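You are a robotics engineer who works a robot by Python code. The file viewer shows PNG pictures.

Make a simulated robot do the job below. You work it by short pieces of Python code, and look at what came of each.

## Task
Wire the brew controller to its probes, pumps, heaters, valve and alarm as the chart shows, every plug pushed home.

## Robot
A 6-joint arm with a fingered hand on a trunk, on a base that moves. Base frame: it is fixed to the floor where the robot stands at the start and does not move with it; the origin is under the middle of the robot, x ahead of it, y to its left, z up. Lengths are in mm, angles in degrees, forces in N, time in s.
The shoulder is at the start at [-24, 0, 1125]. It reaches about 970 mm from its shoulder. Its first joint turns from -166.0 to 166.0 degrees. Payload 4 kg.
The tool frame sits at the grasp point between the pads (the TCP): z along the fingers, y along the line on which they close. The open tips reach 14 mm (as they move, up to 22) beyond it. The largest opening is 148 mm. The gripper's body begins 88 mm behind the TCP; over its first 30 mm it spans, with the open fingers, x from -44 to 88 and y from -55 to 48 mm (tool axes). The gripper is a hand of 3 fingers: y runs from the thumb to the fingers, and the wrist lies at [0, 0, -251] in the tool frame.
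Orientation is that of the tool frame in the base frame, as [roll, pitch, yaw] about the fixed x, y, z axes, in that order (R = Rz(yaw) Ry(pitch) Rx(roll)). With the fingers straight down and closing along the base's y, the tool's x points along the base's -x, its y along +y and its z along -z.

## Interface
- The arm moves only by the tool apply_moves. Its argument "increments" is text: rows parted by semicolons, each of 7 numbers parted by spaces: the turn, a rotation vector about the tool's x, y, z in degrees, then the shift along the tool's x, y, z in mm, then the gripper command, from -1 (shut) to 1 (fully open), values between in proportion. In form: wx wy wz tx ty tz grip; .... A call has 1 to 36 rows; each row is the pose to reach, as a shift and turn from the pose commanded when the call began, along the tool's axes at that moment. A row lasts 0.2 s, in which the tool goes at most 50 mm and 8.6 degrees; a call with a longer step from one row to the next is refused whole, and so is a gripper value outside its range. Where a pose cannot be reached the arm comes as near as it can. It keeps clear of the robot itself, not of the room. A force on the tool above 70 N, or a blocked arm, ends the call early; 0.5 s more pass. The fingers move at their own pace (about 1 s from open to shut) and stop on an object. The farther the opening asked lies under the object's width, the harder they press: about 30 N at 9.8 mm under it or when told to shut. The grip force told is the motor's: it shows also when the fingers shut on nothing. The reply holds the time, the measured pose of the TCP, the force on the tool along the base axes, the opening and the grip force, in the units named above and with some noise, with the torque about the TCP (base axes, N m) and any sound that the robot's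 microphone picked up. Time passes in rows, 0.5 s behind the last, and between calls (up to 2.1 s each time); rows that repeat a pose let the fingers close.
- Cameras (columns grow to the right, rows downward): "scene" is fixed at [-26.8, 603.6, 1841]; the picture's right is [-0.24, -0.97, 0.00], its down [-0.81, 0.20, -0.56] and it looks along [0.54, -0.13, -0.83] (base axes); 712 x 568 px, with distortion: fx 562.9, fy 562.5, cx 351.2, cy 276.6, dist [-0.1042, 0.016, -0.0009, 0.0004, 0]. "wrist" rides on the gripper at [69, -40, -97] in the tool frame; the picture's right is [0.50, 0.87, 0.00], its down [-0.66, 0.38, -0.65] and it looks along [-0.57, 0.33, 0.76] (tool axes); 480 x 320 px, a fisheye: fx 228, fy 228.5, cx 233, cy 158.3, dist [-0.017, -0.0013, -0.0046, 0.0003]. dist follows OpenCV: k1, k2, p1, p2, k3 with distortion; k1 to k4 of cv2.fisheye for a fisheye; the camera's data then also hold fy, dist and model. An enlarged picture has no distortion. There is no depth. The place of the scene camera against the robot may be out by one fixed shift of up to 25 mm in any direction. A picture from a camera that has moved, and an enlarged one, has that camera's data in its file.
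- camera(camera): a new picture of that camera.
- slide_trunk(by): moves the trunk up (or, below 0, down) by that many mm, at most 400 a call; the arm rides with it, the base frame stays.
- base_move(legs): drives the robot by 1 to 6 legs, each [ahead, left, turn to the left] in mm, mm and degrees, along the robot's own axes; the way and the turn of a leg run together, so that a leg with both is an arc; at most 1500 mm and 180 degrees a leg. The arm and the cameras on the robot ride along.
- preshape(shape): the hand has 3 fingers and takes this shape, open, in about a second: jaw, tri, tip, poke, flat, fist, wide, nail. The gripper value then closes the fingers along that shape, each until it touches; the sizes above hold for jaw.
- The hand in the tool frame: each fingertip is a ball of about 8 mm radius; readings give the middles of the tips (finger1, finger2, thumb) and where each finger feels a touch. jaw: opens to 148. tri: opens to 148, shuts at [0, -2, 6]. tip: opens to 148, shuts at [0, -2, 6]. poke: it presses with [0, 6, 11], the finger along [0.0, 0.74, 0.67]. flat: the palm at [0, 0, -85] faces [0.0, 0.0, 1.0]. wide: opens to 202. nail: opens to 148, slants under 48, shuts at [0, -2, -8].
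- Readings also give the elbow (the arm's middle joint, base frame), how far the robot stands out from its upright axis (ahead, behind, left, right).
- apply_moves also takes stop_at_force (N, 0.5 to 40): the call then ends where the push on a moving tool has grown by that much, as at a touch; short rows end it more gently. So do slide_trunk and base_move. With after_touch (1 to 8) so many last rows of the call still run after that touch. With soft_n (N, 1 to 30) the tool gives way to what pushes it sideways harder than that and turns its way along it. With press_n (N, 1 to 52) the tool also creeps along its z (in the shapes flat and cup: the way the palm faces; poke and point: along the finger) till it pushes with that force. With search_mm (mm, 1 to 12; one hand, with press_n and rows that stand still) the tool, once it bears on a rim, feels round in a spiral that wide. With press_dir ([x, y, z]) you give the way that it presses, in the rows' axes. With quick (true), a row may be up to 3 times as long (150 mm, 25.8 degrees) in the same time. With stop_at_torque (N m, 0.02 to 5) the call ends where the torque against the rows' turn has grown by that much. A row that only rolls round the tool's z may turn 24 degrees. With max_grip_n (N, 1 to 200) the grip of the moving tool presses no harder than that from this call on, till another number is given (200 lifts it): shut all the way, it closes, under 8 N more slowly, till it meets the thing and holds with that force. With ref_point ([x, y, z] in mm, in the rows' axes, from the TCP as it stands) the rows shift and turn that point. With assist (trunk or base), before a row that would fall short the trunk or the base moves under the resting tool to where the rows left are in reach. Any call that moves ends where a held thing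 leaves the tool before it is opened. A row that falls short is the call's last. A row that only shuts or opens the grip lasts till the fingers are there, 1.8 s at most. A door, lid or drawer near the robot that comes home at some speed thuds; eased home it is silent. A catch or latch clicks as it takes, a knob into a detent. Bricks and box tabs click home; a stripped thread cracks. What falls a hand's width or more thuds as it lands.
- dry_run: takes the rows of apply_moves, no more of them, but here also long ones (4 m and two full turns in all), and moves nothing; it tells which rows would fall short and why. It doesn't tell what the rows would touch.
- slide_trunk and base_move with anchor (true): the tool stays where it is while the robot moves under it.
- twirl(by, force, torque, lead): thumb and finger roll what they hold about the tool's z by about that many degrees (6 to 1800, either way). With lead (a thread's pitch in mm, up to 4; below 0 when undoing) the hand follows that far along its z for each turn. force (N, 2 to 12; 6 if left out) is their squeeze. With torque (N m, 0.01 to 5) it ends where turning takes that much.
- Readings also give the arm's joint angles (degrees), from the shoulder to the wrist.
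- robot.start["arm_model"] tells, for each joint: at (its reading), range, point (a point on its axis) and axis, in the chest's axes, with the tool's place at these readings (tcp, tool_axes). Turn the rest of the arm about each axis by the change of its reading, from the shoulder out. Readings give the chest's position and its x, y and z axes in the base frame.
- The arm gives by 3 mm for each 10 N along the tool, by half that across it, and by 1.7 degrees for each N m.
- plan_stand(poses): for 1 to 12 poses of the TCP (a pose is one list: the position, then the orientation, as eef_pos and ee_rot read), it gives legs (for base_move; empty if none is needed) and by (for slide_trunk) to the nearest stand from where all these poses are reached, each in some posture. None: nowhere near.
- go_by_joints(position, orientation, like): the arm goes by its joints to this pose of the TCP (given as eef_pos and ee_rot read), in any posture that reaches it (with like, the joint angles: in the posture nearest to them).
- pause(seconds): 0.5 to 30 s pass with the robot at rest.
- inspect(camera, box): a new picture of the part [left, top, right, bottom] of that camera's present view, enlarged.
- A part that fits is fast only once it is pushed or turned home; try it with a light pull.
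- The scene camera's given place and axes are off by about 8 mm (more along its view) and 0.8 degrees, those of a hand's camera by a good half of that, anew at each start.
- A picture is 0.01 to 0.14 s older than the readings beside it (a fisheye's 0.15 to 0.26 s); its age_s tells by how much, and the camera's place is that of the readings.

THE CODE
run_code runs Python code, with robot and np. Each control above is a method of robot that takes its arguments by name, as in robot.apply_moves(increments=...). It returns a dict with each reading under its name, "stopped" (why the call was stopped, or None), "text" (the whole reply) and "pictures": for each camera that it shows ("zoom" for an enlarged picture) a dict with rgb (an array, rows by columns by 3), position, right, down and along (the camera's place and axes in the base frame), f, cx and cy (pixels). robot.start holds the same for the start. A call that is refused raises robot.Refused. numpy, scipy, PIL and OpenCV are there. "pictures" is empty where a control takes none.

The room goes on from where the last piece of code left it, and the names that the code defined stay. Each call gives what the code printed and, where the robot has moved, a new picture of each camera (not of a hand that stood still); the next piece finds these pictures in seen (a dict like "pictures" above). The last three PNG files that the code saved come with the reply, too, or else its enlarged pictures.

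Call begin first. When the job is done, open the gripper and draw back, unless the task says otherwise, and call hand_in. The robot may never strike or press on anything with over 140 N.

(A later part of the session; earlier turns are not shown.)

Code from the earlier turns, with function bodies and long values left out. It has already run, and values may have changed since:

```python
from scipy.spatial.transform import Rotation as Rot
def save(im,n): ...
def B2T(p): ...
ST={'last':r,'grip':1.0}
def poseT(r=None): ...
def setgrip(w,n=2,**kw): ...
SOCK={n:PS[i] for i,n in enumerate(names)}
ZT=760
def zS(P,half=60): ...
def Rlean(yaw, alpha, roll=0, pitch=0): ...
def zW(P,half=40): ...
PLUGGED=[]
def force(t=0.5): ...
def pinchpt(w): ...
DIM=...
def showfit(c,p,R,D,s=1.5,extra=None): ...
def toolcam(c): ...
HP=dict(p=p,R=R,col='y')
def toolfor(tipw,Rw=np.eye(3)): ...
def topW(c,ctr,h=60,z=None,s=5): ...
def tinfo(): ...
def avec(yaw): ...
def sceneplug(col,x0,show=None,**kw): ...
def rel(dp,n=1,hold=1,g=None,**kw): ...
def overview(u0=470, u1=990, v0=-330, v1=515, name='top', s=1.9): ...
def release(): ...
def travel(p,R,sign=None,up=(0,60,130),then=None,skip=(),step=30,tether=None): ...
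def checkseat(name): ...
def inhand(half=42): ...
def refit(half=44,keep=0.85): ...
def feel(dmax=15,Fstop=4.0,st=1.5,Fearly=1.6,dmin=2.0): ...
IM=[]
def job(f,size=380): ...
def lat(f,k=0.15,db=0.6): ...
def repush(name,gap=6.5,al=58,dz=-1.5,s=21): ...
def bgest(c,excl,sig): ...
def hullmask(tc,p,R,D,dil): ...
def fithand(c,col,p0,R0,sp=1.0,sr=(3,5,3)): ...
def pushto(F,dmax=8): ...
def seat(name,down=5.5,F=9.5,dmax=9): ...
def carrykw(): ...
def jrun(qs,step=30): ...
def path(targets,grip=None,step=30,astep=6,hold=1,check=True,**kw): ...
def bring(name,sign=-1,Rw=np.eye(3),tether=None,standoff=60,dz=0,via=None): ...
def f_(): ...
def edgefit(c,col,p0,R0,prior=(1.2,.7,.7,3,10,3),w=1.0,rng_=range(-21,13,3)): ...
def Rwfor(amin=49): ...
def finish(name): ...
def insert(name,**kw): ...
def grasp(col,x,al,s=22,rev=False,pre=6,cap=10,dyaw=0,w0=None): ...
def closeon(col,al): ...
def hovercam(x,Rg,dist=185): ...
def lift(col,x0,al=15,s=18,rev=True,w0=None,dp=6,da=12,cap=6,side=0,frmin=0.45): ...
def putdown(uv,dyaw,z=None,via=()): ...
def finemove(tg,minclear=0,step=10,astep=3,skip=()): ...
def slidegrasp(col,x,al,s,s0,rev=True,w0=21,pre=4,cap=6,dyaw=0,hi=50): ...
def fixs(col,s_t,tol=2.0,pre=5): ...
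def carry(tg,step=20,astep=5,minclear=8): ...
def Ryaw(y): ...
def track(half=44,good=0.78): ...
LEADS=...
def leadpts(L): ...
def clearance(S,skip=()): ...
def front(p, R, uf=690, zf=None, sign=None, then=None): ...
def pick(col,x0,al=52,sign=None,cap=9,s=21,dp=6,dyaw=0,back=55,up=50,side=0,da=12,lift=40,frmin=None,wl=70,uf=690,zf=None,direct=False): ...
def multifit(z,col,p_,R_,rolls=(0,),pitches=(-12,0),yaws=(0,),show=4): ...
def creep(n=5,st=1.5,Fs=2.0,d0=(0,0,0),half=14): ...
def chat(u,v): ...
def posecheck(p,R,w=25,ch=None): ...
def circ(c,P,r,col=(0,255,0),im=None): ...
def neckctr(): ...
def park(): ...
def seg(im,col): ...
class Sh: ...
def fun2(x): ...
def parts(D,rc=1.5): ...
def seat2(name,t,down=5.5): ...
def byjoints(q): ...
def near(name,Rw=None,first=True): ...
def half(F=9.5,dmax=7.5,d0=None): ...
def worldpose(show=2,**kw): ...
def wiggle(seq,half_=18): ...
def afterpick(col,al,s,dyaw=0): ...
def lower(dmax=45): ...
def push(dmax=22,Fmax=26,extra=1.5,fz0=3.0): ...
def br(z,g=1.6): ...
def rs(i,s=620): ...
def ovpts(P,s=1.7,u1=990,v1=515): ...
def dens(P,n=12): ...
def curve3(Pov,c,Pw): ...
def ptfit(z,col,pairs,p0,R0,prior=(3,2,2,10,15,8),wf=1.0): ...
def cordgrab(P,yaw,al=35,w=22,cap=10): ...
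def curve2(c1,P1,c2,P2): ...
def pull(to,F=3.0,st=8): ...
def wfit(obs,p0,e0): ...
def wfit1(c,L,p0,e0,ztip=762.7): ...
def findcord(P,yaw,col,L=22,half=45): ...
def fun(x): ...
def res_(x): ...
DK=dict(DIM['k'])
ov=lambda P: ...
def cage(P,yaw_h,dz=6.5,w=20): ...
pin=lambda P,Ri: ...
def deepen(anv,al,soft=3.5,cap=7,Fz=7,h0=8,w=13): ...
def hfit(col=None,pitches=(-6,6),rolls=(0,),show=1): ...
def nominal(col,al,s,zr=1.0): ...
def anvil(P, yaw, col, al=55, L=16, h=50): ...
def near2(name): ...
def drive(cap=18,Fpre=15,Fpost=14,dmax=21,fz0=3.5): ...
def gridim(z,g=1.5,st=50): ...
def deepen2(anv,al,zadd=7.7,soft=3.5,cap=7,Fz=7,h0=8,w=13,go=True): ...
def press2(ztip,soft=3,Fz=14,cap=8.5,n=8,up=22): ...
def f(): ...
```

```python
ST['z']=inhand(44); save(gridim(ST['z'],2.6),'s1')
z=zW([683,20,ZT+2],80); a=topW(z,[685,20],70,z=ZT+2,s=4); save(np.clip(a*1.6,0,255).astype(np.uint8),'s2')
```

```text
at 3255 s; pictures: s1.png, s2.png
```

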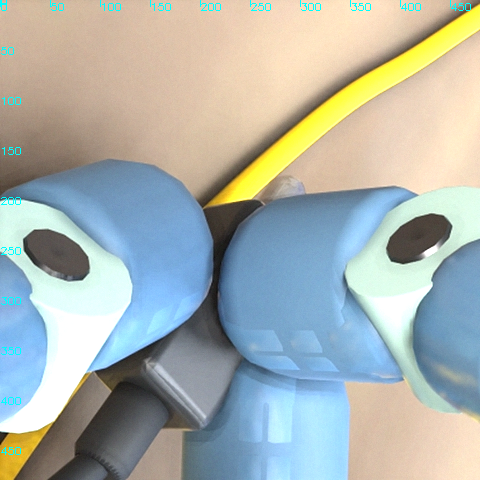

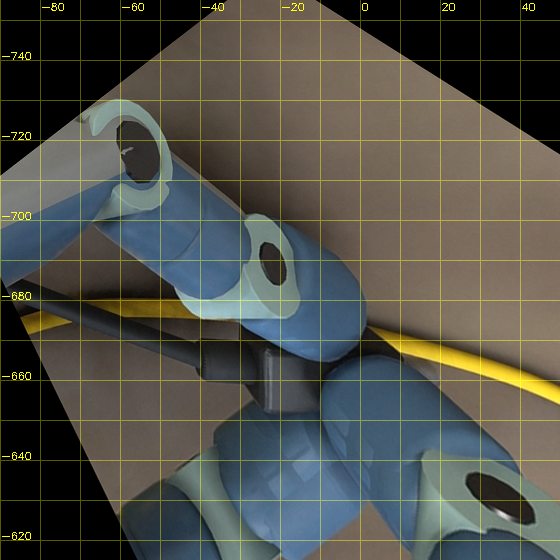

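```python
z=ST['z']; W,H=10.8,12.8; w,h=W/2-.3,H/2-.3
pairs=[((-27.7,w,h),(147,362)),((-27.7,-w,h),(204,427)),((-27.7,w,-h),(95,372)),((-0.3,w,h),(262,200)),((-0.3,w,-h),(204,208)),((8.5,0,0),(286,190)),((-37.6,0,0),(98,461))]
p,R=ptfit(z,'k',pairs,HP['p'],HP['R'],prior=(3,2,2,15,15,8)); print(Rot.from_matrix(poseT()[1]@R).as_euler('ZYX',degrees=True).round(1))
z2=dict(toolcam(z)); z2['rgb']=br(z,2.0); save(showfit(z2,p,R,DIM['k'],s=1),'s1'); ST['pf']=(p,R)
```

```text
ptfit [-0.6 -0.8 -1.  -0.7 -2.7  1.9] [ 0.3  0.3  0.2 -0.8 -2.  -0.2  0.8 -1.1 -0.5  1.3  0.7 -0.5  0.3  0.6 -0.2 -0.4 -0.5 -0.  -0.2  0.2  0.5] lean 56 [[-12.3, -0.1, 13.4], [-17.4, -12.2, 0.9], [-17.1, 12.7, 2.1]]
[-94.6   1.6  -7.6]
at 3255 s; pictures: s1.png
```

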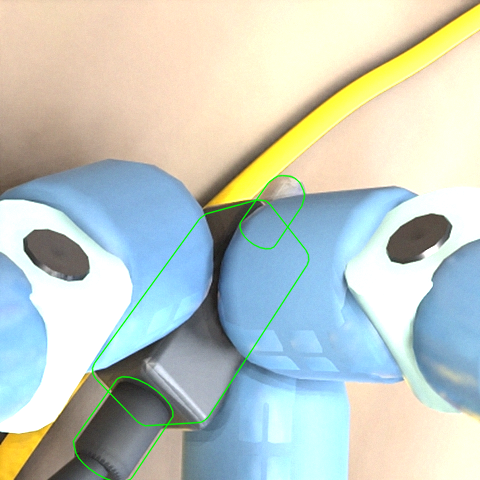

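```python
HP.update(p=ST['pf'][0],R=ST['pf'][1])
def f():
    rel([0,0,0],hold=2,max_grip_n=10)
    for P in ((690,0,805),(700,-30,810),(712,-60,815),(722,-85,820)):
        carry([pin(P,Rlean(-90,55))],step=10,astep=4); F=force(); 
        if np.linalg.norm(F)>2.6: break
    tinfo(); IM.append(br(inhand(44),2.0)); IM.append(br(zS([820,190,790],70),1.4))
job(f,640)
```

```text
q [-15.  61.   0.  80. 121. -70.  27.] err 0.0 jump 2 marg 39 clear {'table': 25}
cable force [ 0.04  0.72 -0.05] 11.6
q [-12.  60.   0.  79. 119. -69.  26.] err 0.1 jump 1 marg 44 clear {'table': 39}
cable force [ 0.39  0.83 -0.03] 11.7
q [ -9.  60.   0.  78. 118. -68.  24.] err 0.1 jump 1 marg 46 clear {}
cable force [ 0.07  0.57 -0.48] 11.7
q [ -7.  60.   0.  77. 117. -67.  21.] err 0.1 jump 1 marg 47 clear {}
cable force [0.08 1.57 0.05] 11.5
   z 831.1 F [0.16 1.35 0.11] tipz [834.8 825.1 823.3] r [ 6.5 13.6 12.2] w 11.5 gf 3.9 [(1, [5.4, -0.1, -0.9], np.float64(824.2)), (2, [-5.3, -0.7, 0.2], np.float64(823.4))]
t 3266.9 T-pos [722.53 -83.66 831.1 ] F [0.16 1.35 0.11] w 11.5 gf 3.9 stop None J [-7.0, 60.0, 0.0, 76.7, 117.1, -66.6, 20.5]
at 3267 s; pictures: scene, wrist, a.png
```

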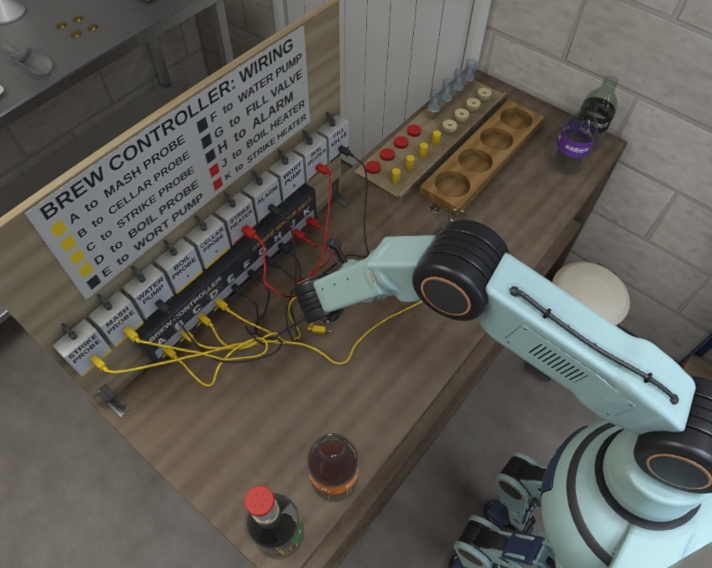

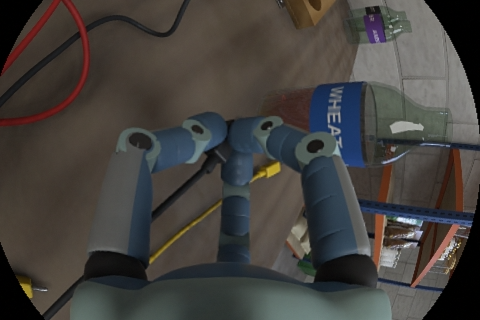

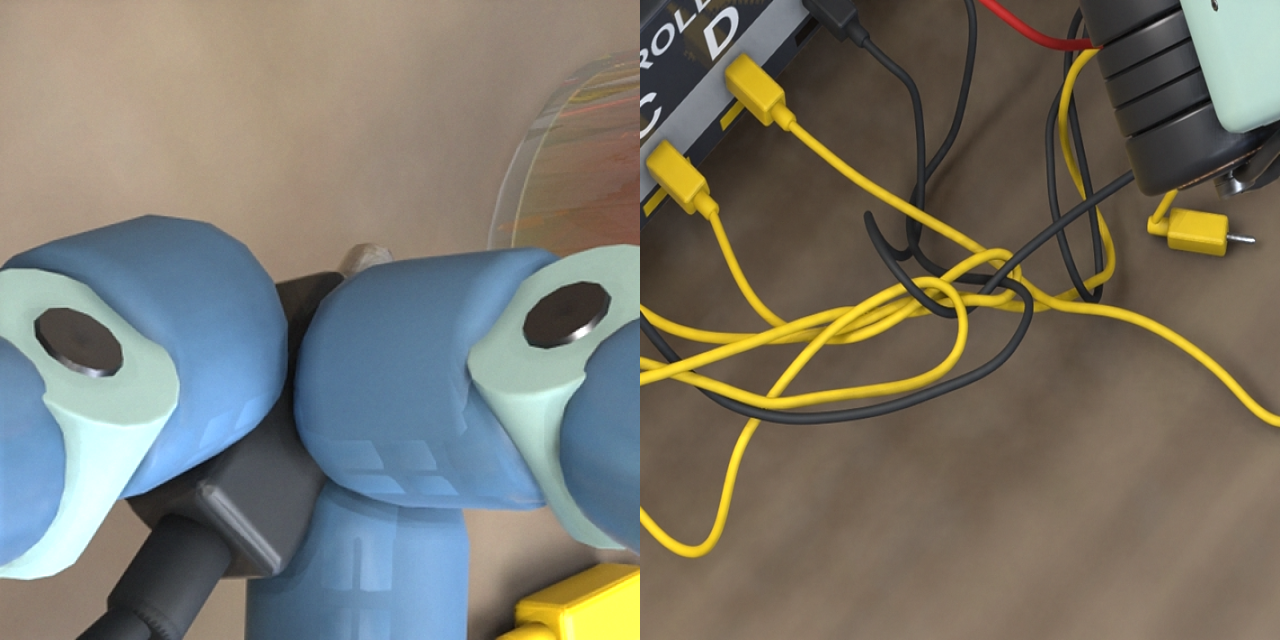

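```python
def f():
    for P in ((728,-103,830),(734,-120,842),(740,-135,856),(745,-150,870)):
        carry([pin(P,Rlean(-88,55))],step=8,astep=4); F=force(); 
        if np.linalg.norm(F)>3.2: break
    tinfo(); IM.append(br(inhand(44),2.0)); IM.append(br(zS([850,230,810],85),1.4))
job(f,700)
```

```text
q [ -5.  59.   0.  79. 114. -65.  20.] err 0.1 jump 1 marg 48 clear {}
cable force [0.24 1.55 0.27] 11.7
q [ -4.  58.   0.  78. 114. -64.  18.] err 0.1 jump 1 marg 50 clear {}
cable force [ 0.34  1.67 -0.12] 10.9
q [ -2.  56.   0.  77. 114. -64.  16.] err 0.1 jump 1 marg 50 clear {}
cable force [ 0.1   1.48 -0.18] 10.9
q [ -1.  55.   0.  77. 114. -64.  14.] err 0.1 jump 1 marg 50 clear {}
cable force [ 0.54  1.81 -0.6 ] 10.9
   z 880.5 F [ 0.33  1.59 -0.45] tipz [883.9 874.  872.4] r [ 6.1 14.5 12. ] w 10.9 gf 4.6 [(1, [5.3, 0.6, -0.7], np.float64(873.4)), (2, [-5.6, 0.1, 1.0], np.float64(873.4))]
t 3276.5 T-pos [ 742.58 -150.86  880.5 ] F [ 0.33  1.59 -0.45] w 10.9 gf 4.6 stop None J [-0.8, 54.9, 0.0, 77.8, 113.2, -63.3, 14.7]
at 3276 s; pictures: scene, wrist, a.png
```

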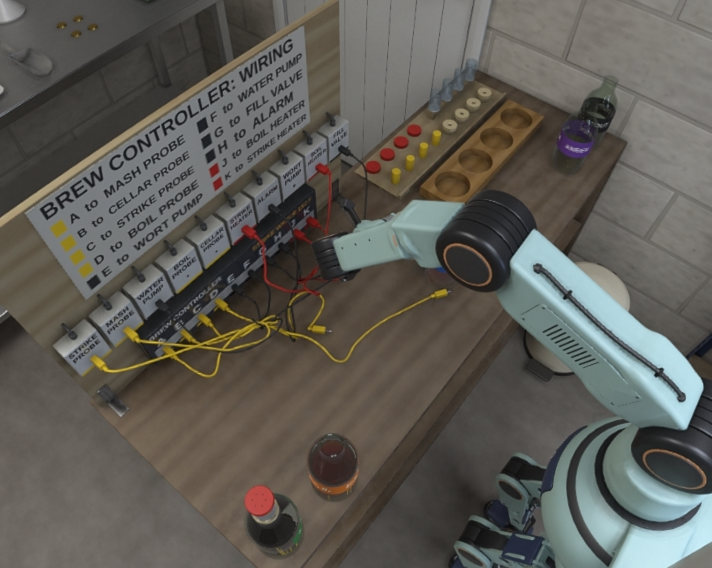

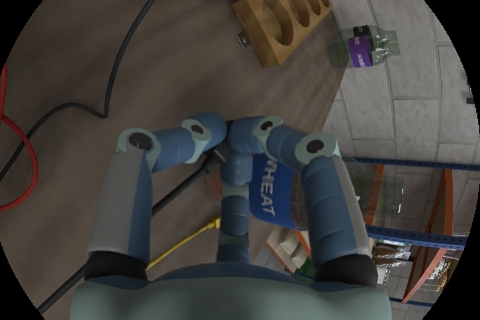

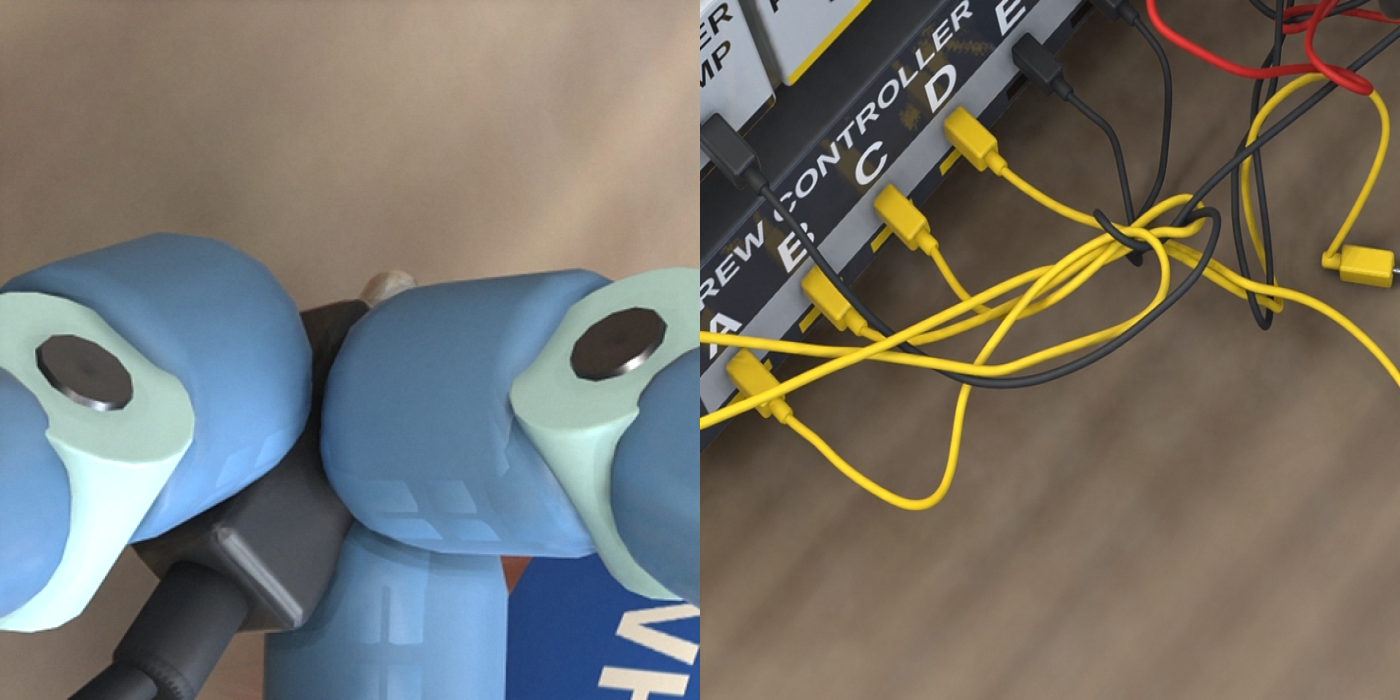

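```python
def f():
    carry([pin((745,-166,884),Rlean(-88,55))],step=8,astep=4)
    carry([pin((720,-100,875),Rlean(-80,55)),pin((690,-55,875),Rlean(-55,55))],step=10,astep=4)
    carry([pin((700,-50,930),Rlean(-20,56)),pin((730,-55,965),Rlean(0,56))],step=10,astep=4)
    tinfo(); IM.append(br(inhand(44),2.0)); IM.append(br(zS([830,70,840],75),1.4))
job(f,700)
```

```text
q [  1.  54.   0.  78. 113. -63.  12.] err 0.0 jump 1 marg 51 clear {}
cable force [ 0.12  2.12 -0.55] 10.0
q [ -9.  41.   0. 115.  77. -50.  39.] err 0.1 jump 5 marg 32 clear {}
cable force [-0.13 -0.1   0.01] 11.3
q [ 15.  25.   0. 125. -22. -36.  72.] err 0.0 jump 8 marg 17 clear {}
cable force [ 0.13  0.04 -0.44] 11.3
   z 974.0 F [ 0.13  0.04 -0.44] tipz [978.5 968.1 966.3] r [ 7.8 13.9 13.1] w 11.3 gf 4.7 [(1, [0.9, 5.8, -0.5], np.float64(967.6)), (2, [0.7, -5.9, 1.2], np.float64(967.5))]
t 3289.4 T-pos [728.23 -56.48 974.  ] F [ 0.13  0.04 -0.44] w 11.3 gf 4.7 stop None J [14.8, 25.2, 0.0, 125.7, -22.5, -36.0, 72.1]
at 3289 s; pictures: scene, wrist, a.png
```

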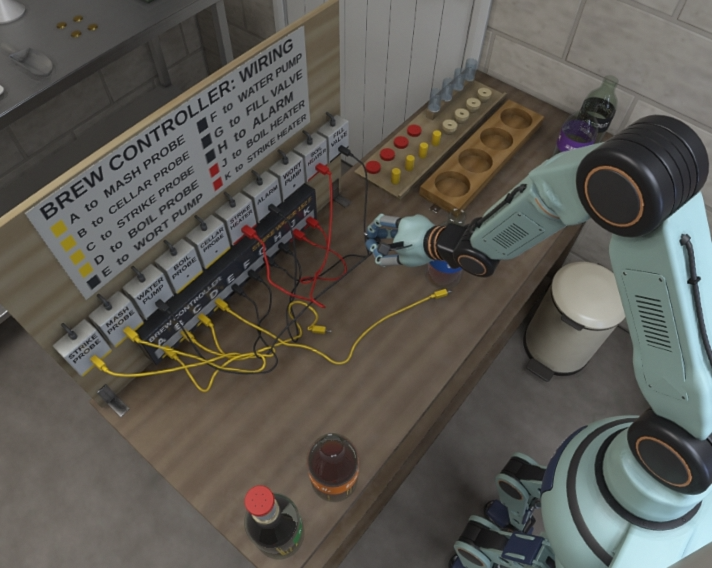

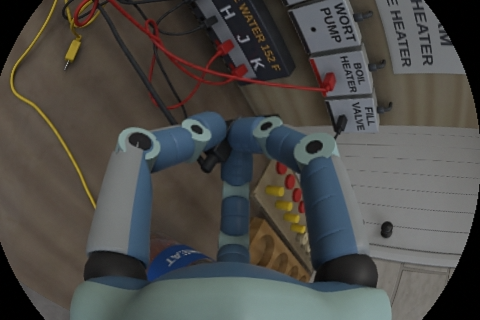

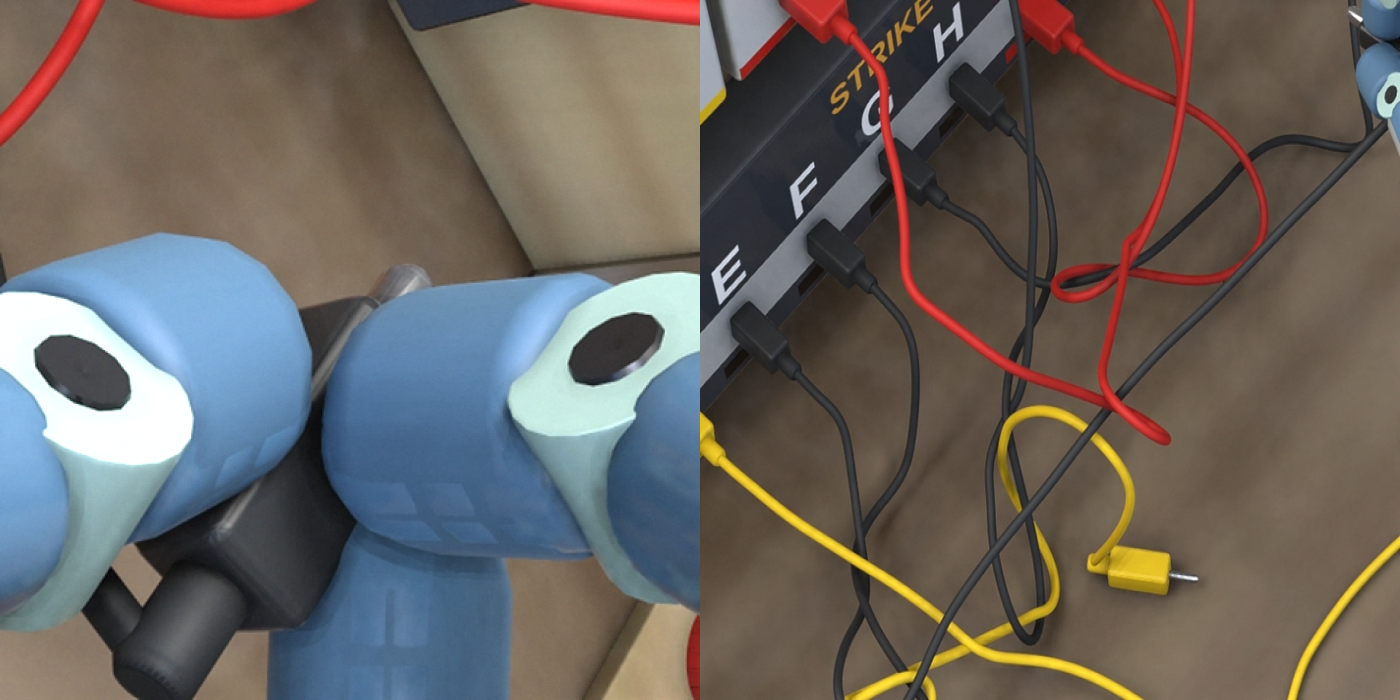

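```python
def f():
    IM.append(track()); S=SOCK['WORT PUMP']
    carry([toolfor([830,-60,972]),toolfor(S-[50,0,-3])],step=12,astep=4); tinfo()
    IM.append(track()); ST['z']=inhand(44); save(gridim(ST['z'],2.0),'s1'); IM.append(br(zW(S-[10,0,0],70),1.4))
job(f,500)
```

```text
track [ 0.1 -0.2 -0.2 -0.3  2.5 -0.2] 0.49 0.64 taken lean 59
q [ 14.  38.   0.  97. -38. -27.  97.] err 0.2 jump 3 marg 23 clear {}
cable force [-0.31  0.37 -0.49] 10.7
   z 978.1 F [-0.31  0.37 -0.49] tipz [983.  971.5 972.1] r [ 7.8 13.9 13.1] w 10.7 gf 4.8 [(1, [-0.3, 6.5, -0.8], np.float64(970.7)), (2, [0.6, -6.4, -0.5], np.float64(971.6))]
track [ 0.2 -0.  -0.4  1.3 -1.   1.2] 0.57 0.7 taken lean 58
t 3297.2 T-pos [870.38 -62.06 978.2 ] F [-0.08  0.45 -0.21] w 10.7 gf 4.6 stop None J [13.6, 38.2, 0.0, 97.3, -38.1, -26.1, 96.9]
at 3297 s; pictures: scene, wrist, s1.png, a.png
```

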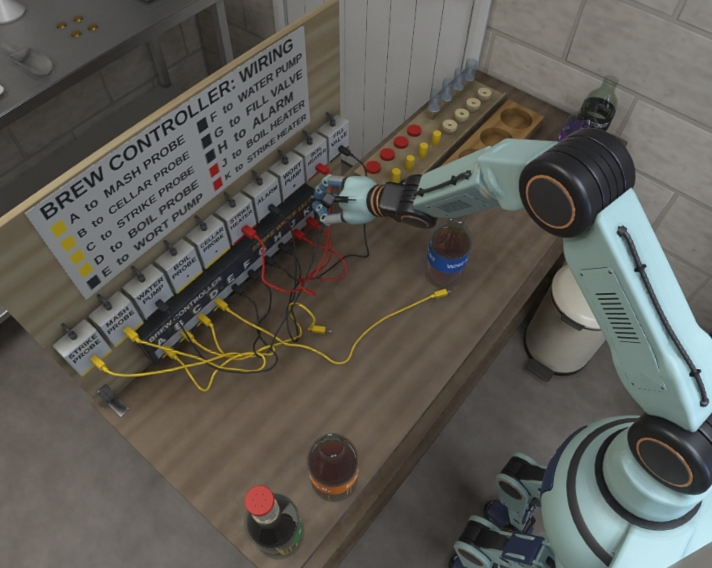

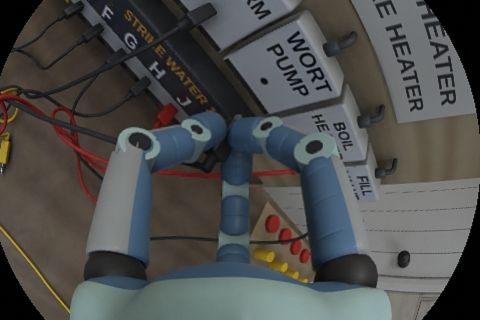

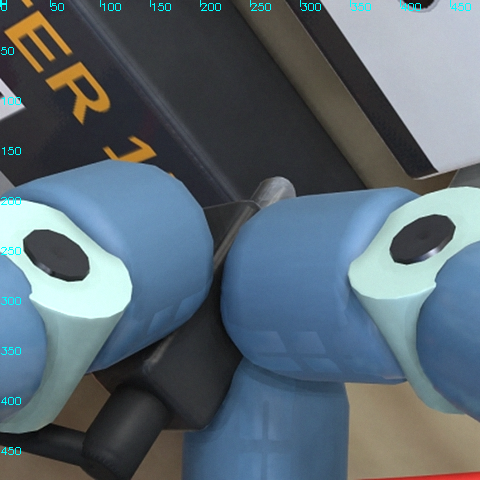

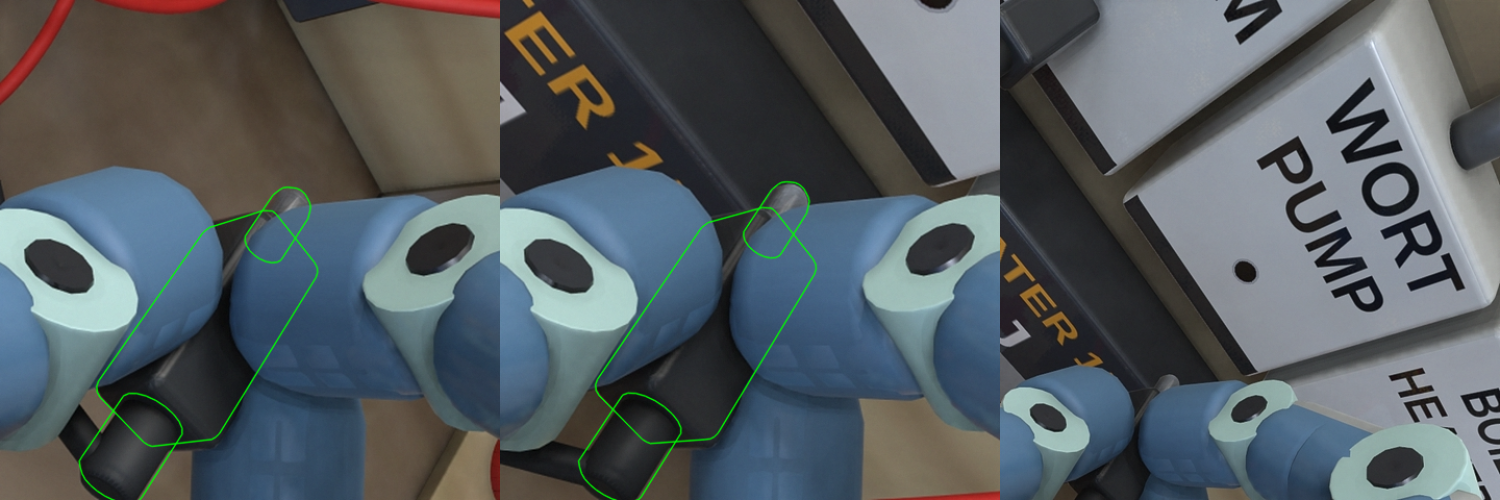

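```python
def f():
    near2('WORT PUMP')
job(f,560)
```

```text
track [ 0.4 -0.2 -0.5 -1.1 -0.2 -0. ] 0.67 0.69 kept lean 58
lean in hand 58, nose up 0
J [ 11.9  42.3   0.   87.6 -41.2 -19.4 101.4]
track [ 0.4 -0.4  0.2  0.8  0.5 -0.4] 0.37 0.64 taken lean 59
hole [949.   -65.57 963.44] size [7.12 6.88] tip [938.66 -63.27 967.42] tip-hole [-10.34   2.3    3.97]
hole [949.   -64.97 963.91] size [7.12 6.75] tip [941.65 -64.79 964.12] tip-hole [-7.35  0.19  0.21]
hole [949.   -65.35 962.71] size [7.12 6.88] tip [942.69 -64.07 963.42] tip-hole [-6.31  1.28  0.71]
   z 973.1 F [-0.25  0.54 -0.91] tipz [977.2 964.6 965.5] r [ 6.7 13.  13.8] w 10.8 gf 4.8 [(1, [0.7, 5.5, 1.3], np.float64(965.9)), (2, [-0.9, -6.0, 1.1], np.float64(966.6))]
[-0.4  0.6  0.6]
t 3303.7 T-pos [913.35 -63.16 973.1 ] F [-0.25  0.54 -0.91] w 10.8 gf 4.8 stop None J [12.0, 43.4, 0.0, 86.2, -41.9, -19.2, 102.1]
at 3304 s; pictures: scene, wrist, a.png
```

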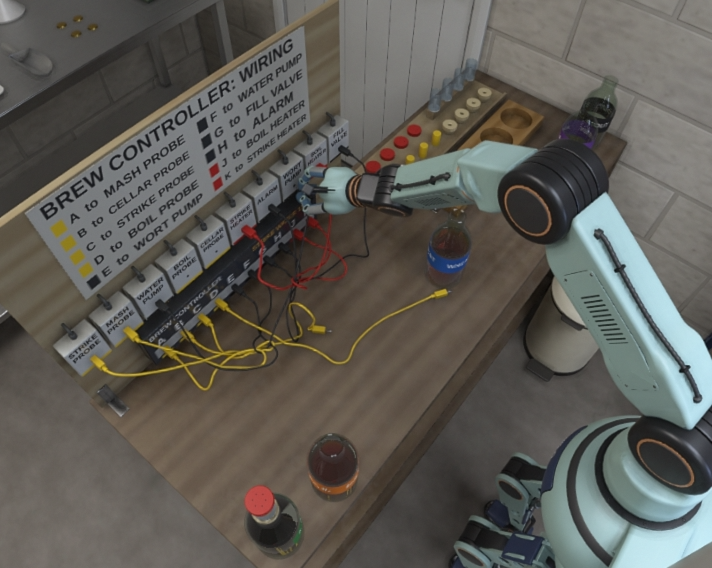

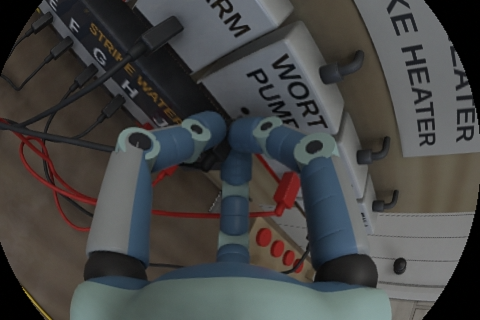

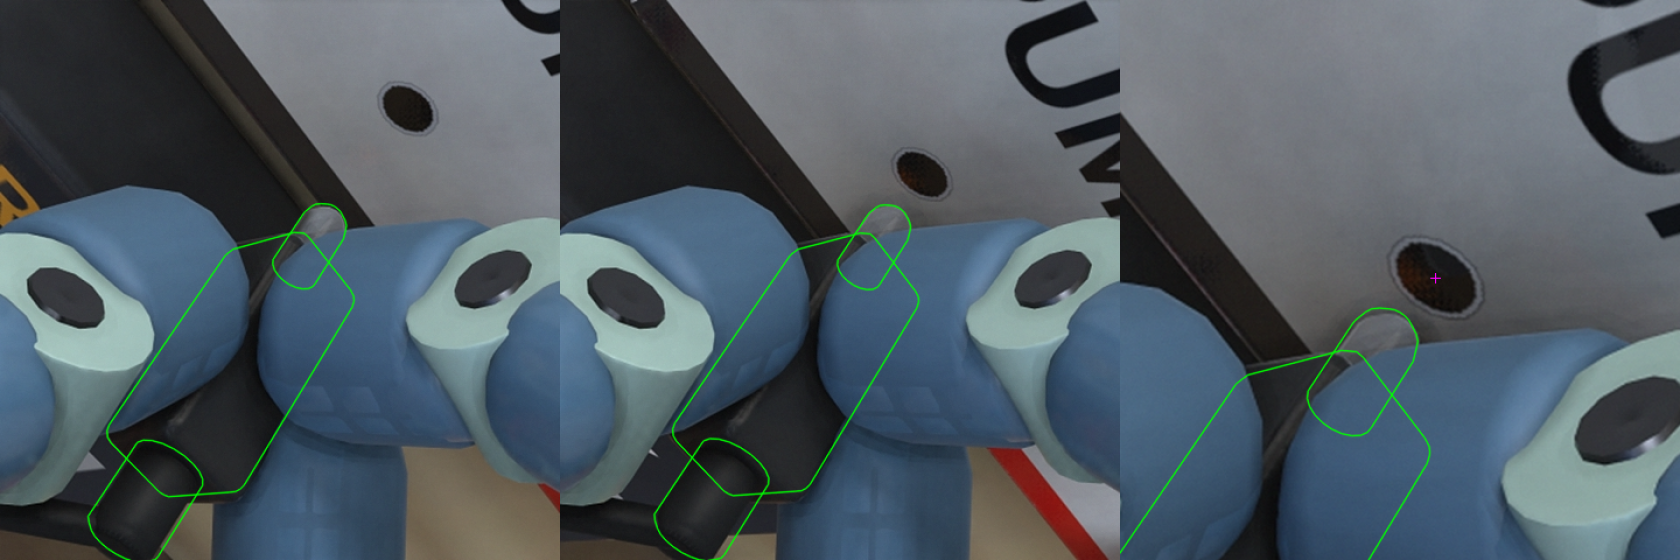

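```python
def f():
    creep(7,st=1.4,d0=(0.5,-0.9,-0.3),Fs=2.0); tinfo()
job(f,400)
```

```text
[945.7 -65.1 963.1] [ 0.5  0.4 -0.3]
   [946.5 -65.6 964. ] [0.3 0.1 0. ]
   [947.9 -66.1 962.9] [-0.5  0.5  0.4]
   [948.9 -65.3 962.9] [-0.9  0.7  1.2]
   [949.9 -65.9 963.5] [-1.9  0.4  1.8]
   [949.3 -65.3 964. ] [-2.7  0.3  1.9]
   z 973.7 F [-3.47  0.69  1.23] tipz [976.4 967.  967.2] r [ 4.5 14.7 11.9] w 9.9 gf 10.2 [(0, [5.1, -3.9, -7.5], np.float64(969.0)), (1, [0.7, 6.5, 0.1], np.float64(967.1)), (2, [1.5, -5.0, -0.7], np.float64(966.5))]
t 3310.2 T-pos [920.02 -64.46 973.7 ] F [-3.47  0.69  1.23] w 9.9 gf 10.2 stop None J [11.9, 44.3, 0.0, 84.1, -44.2, -18.4, 104.6]
at 3310 s; pictures: scene, wrist, a.png
```

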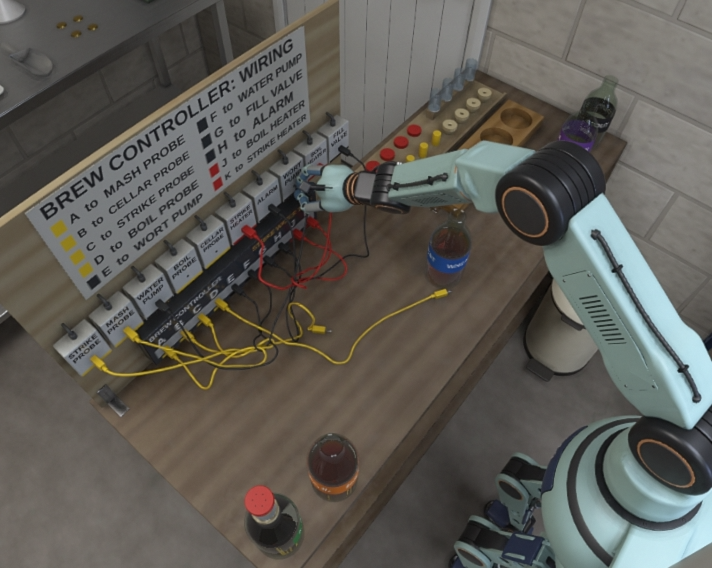

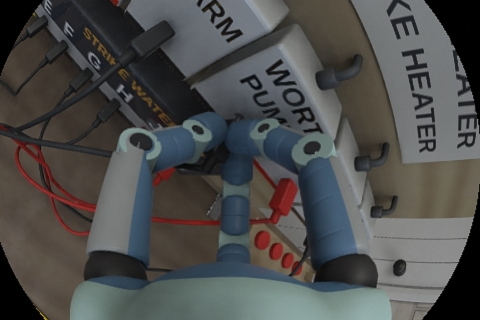

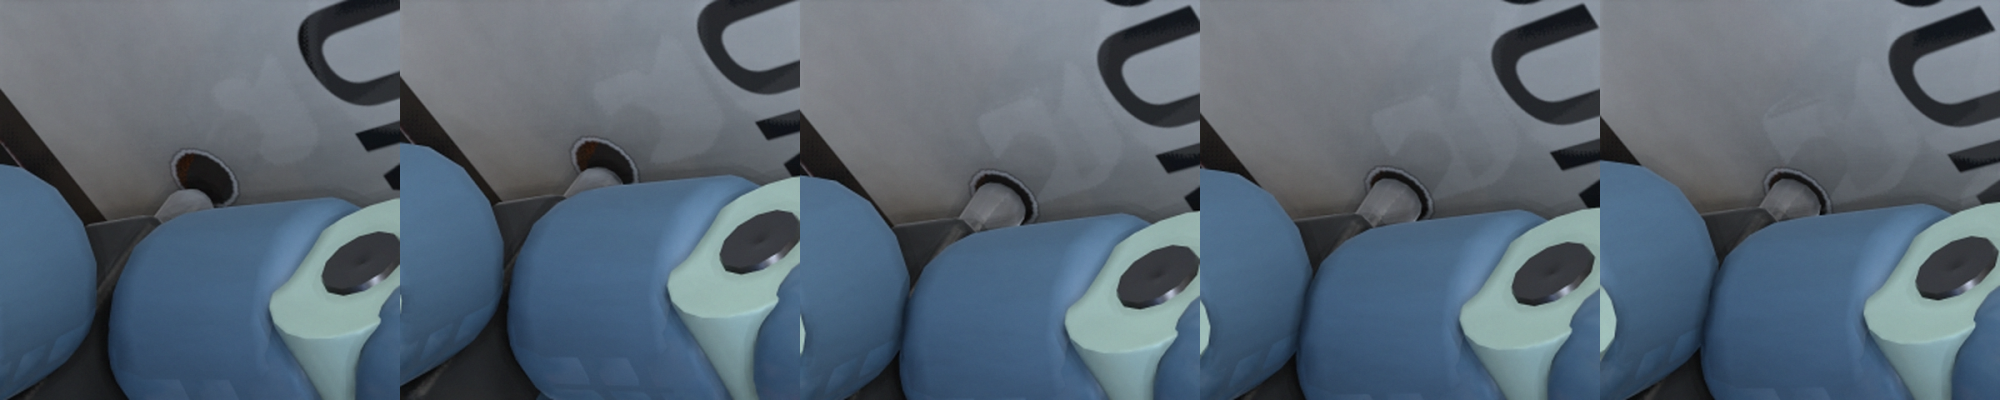

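```python
def f():
    creep(1,st=1.5,Fs=4.0); IM.clear()
    ST['sn']=drive(Fpre=16,dmax=16); IM.append(br(inhand(44),1.8)); IM.append(br(zS([935,-62,966],14),1.6))
job(f,560)
```

```text
[950.8 -64.9 963.7] [-1.6  0.1  1. ]
   drive 1.5(923.2): -6.8 0.6 3.0  | 3.0(923.5): -8.5 0.7 2.9  | 4.5(925.0): -10.7 1.7 4.0  | 6.0(925.3): -11.3 1.0 4.0  | 7.5(927.5): -9.2 1.3 4.2 snap | 9.0(930.7): -12.1 0.8 4.1  | 10.5(931.0): -14.7 1.8 3.2 
   z 976.8 F [-14.73   1.84   3.22] tipz [977.8 969.6 969.8] r [ 2.3 12.7 11.7] w 11.4 gf 18.2 [(0, [4.5, -4.4, -6.0], np.float64(971.8)), (1, [-0.6, 5.4, 0.2], np.float64(969.8)), (2, [0.3, -4.4, 0.7], np.float64(970.4))]
t 3319.7 T-pos [931.   -64.88 976.8 ] F [-14.73   1.84   3.22] w 11.4 gf 18.2 stop None J [11.7, 45.4, 0.0, 81.3, -48.0, -16.8, 108.7]
at 3320 s; pictures: scene, wrist, a.png
```

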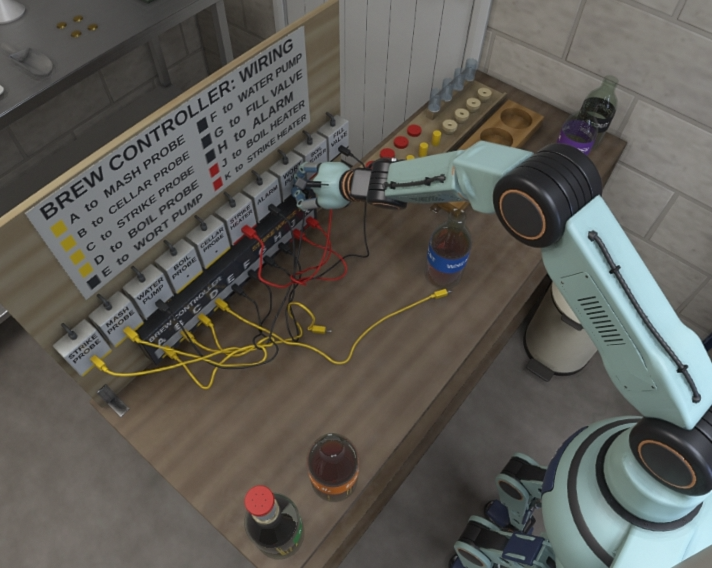

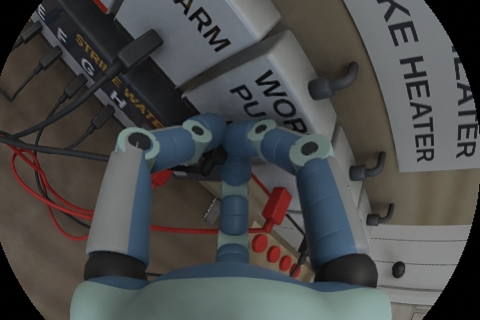

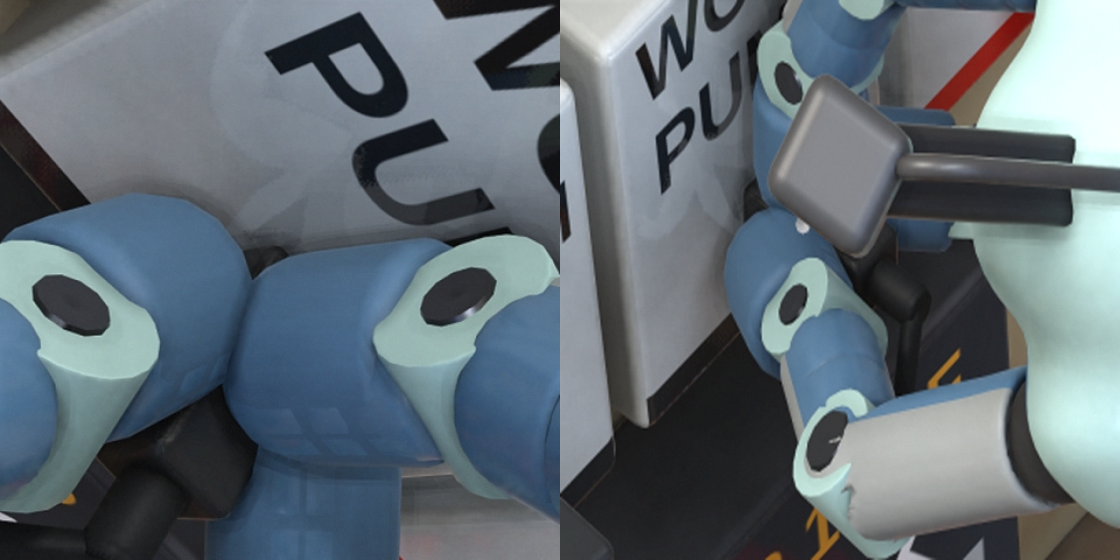

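```python
def f():
    r=rel([1.3,0,0],hold=3); print(poseT()[0].round(1),B2T(r['mean force']).round(1),r.get('heard'))
    release(); PLUGGED.append('WORT PUMP'); IM.append(checkseat('WORT PUMP')); IM.append(br(zS([935,-62,966],14),1.6))
    park()
job(f,560)
DIM['k'].update(DK)
LEADS['wort']=[(909,-64,966),(885,-20,930),(855,50,880),(825,130,820)]
overview(470,990,-330,515,'top')
```

```text
[929.1 -63.4 977.2] [-15.6   1.8   3.4] None
t 3332.3 T-pos [ 640.13 -389.71 1171.9 ] F [-0.28  0.46 -0.4 ] w 22.9 gf 0.0 stop None J [50.7, 13.7, 0.0, 108.4, -71.5, -26.1, 122.7]
at 3332 s; pictures: scene, wrist, a.png, top.png
```

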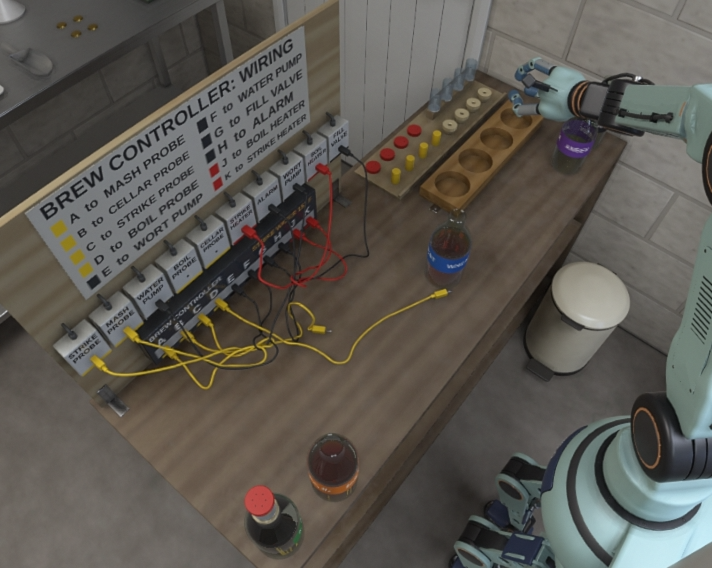

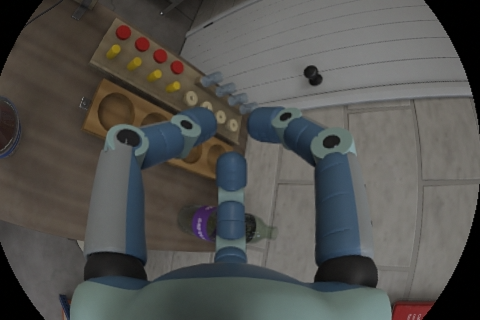

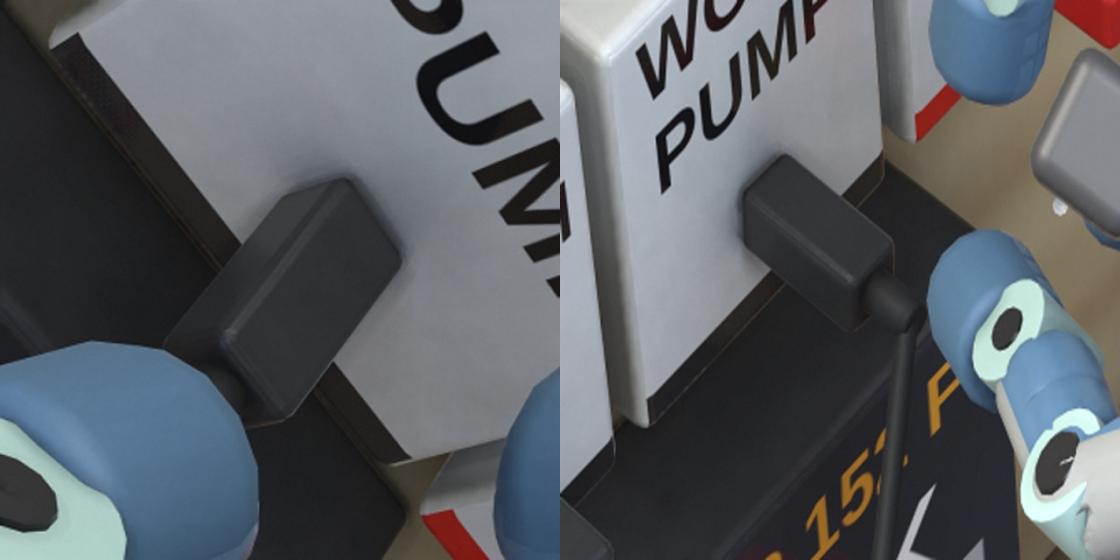

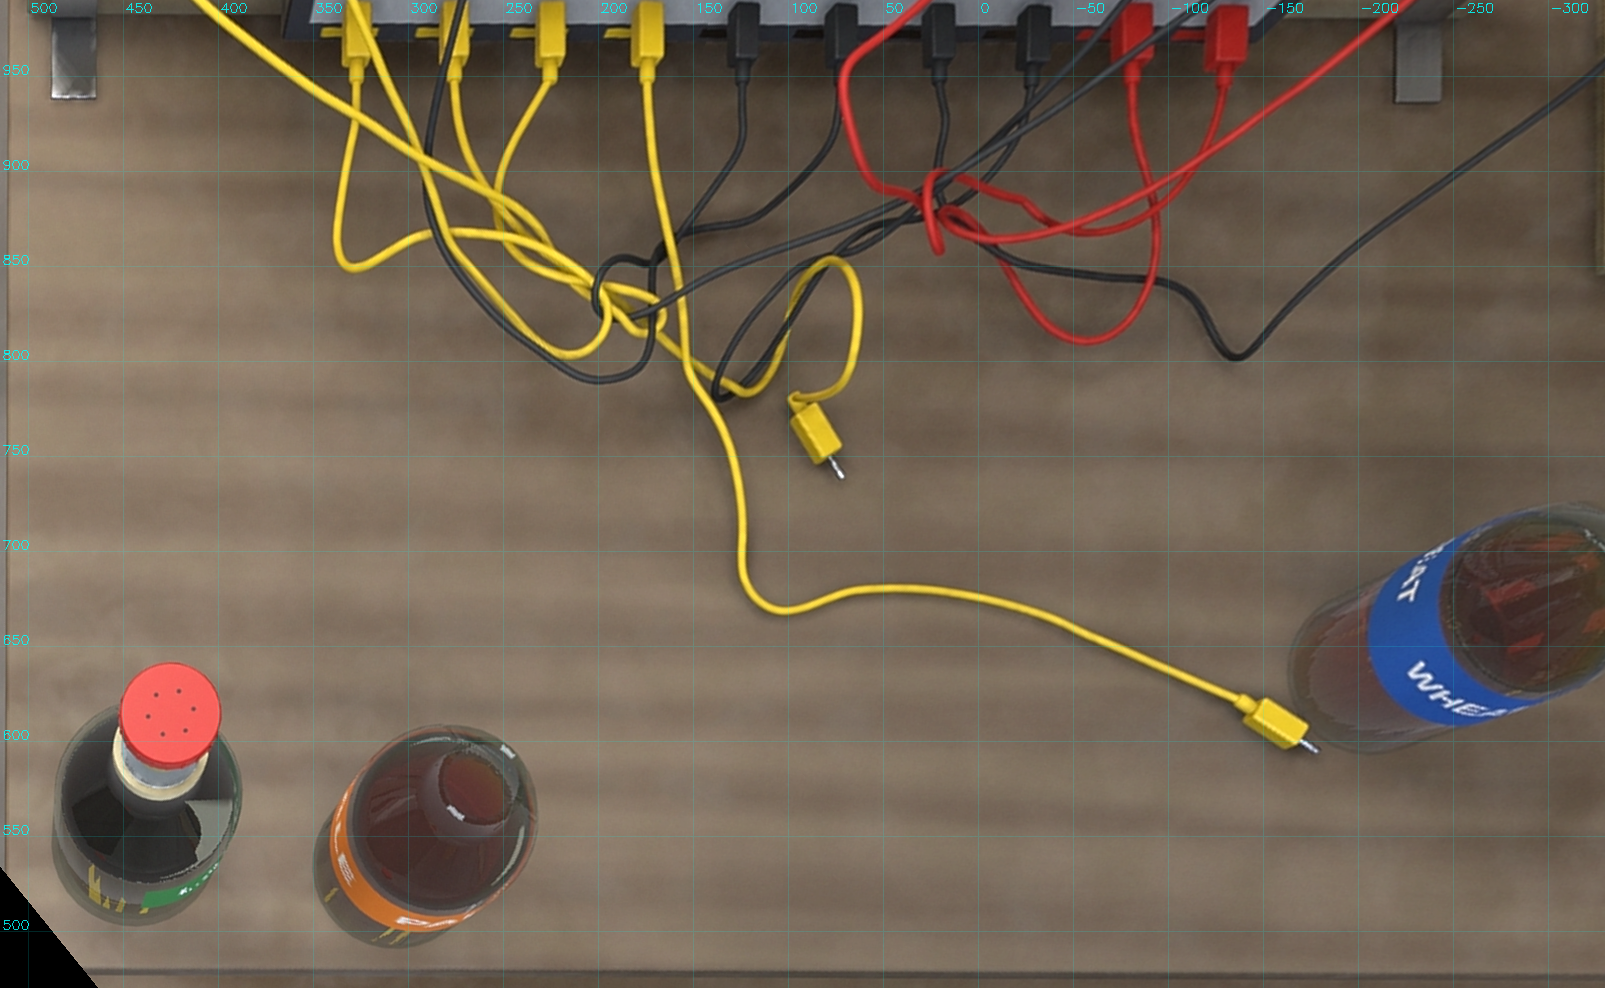

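```python
x=sceneplug('y',np.array([750,78,-150.]),dp=8,da=15,show='s1'); ST['x']=x
for al,rev,dy in ((18,False,0),(15,True,0),(30,False,0)):
    Rg=Rlean(x[2]+dy+(180 if rev else 0),al); pg=np.r_[x[:2],ZT+9.3]-avec(x[2])*21-Rg@pinchpt(25)
    print(al,rev,dy,posecheck(pg,Rg))
def f():
    setgrip(70); Rg=Rlean(30,40); travel(np.array([700,20,850.]),Rg,sign=-1)
    force(); ST['zw']=zW([795,85,790],60); save(gridim(ST['zw']),'s2'); ST['zs']=zS([795,85,790],32); save(gridim(ST['zs']),'s3')
job(f)
```

```text
scene fit [ 749.63   78.67 -148.86] 0.38 0.92 124
18 False 0 [([-6, 73, 0, 38, -8, 78, -141], {'pSTRIKE HEATER': 45, 'Lalarm': 22, 'Lsheat': -3, 'Lwort': 16})]
15 True 0 [([-1, 53, 0, 82, 17, 25, 16], {'Lsheat': 27, 'Lwort': 12}), ([-1, 53, 0, 82, -163, -25, -164], {'Lsheat': 27, 'Lwort': 12})]
30 False 0 []
t 3339.7 T-pos [700.98  18.94 850.4 ] F [-0.24  0.05  0.27] w 70.1 gf 0.1 stop None J [13.5, 38.3, 0.0, 116.2, -64.5, -30.1, 86.8]
at 3340 s; pictures: scene, wrist, s1.png, s2.png, s3.png
```

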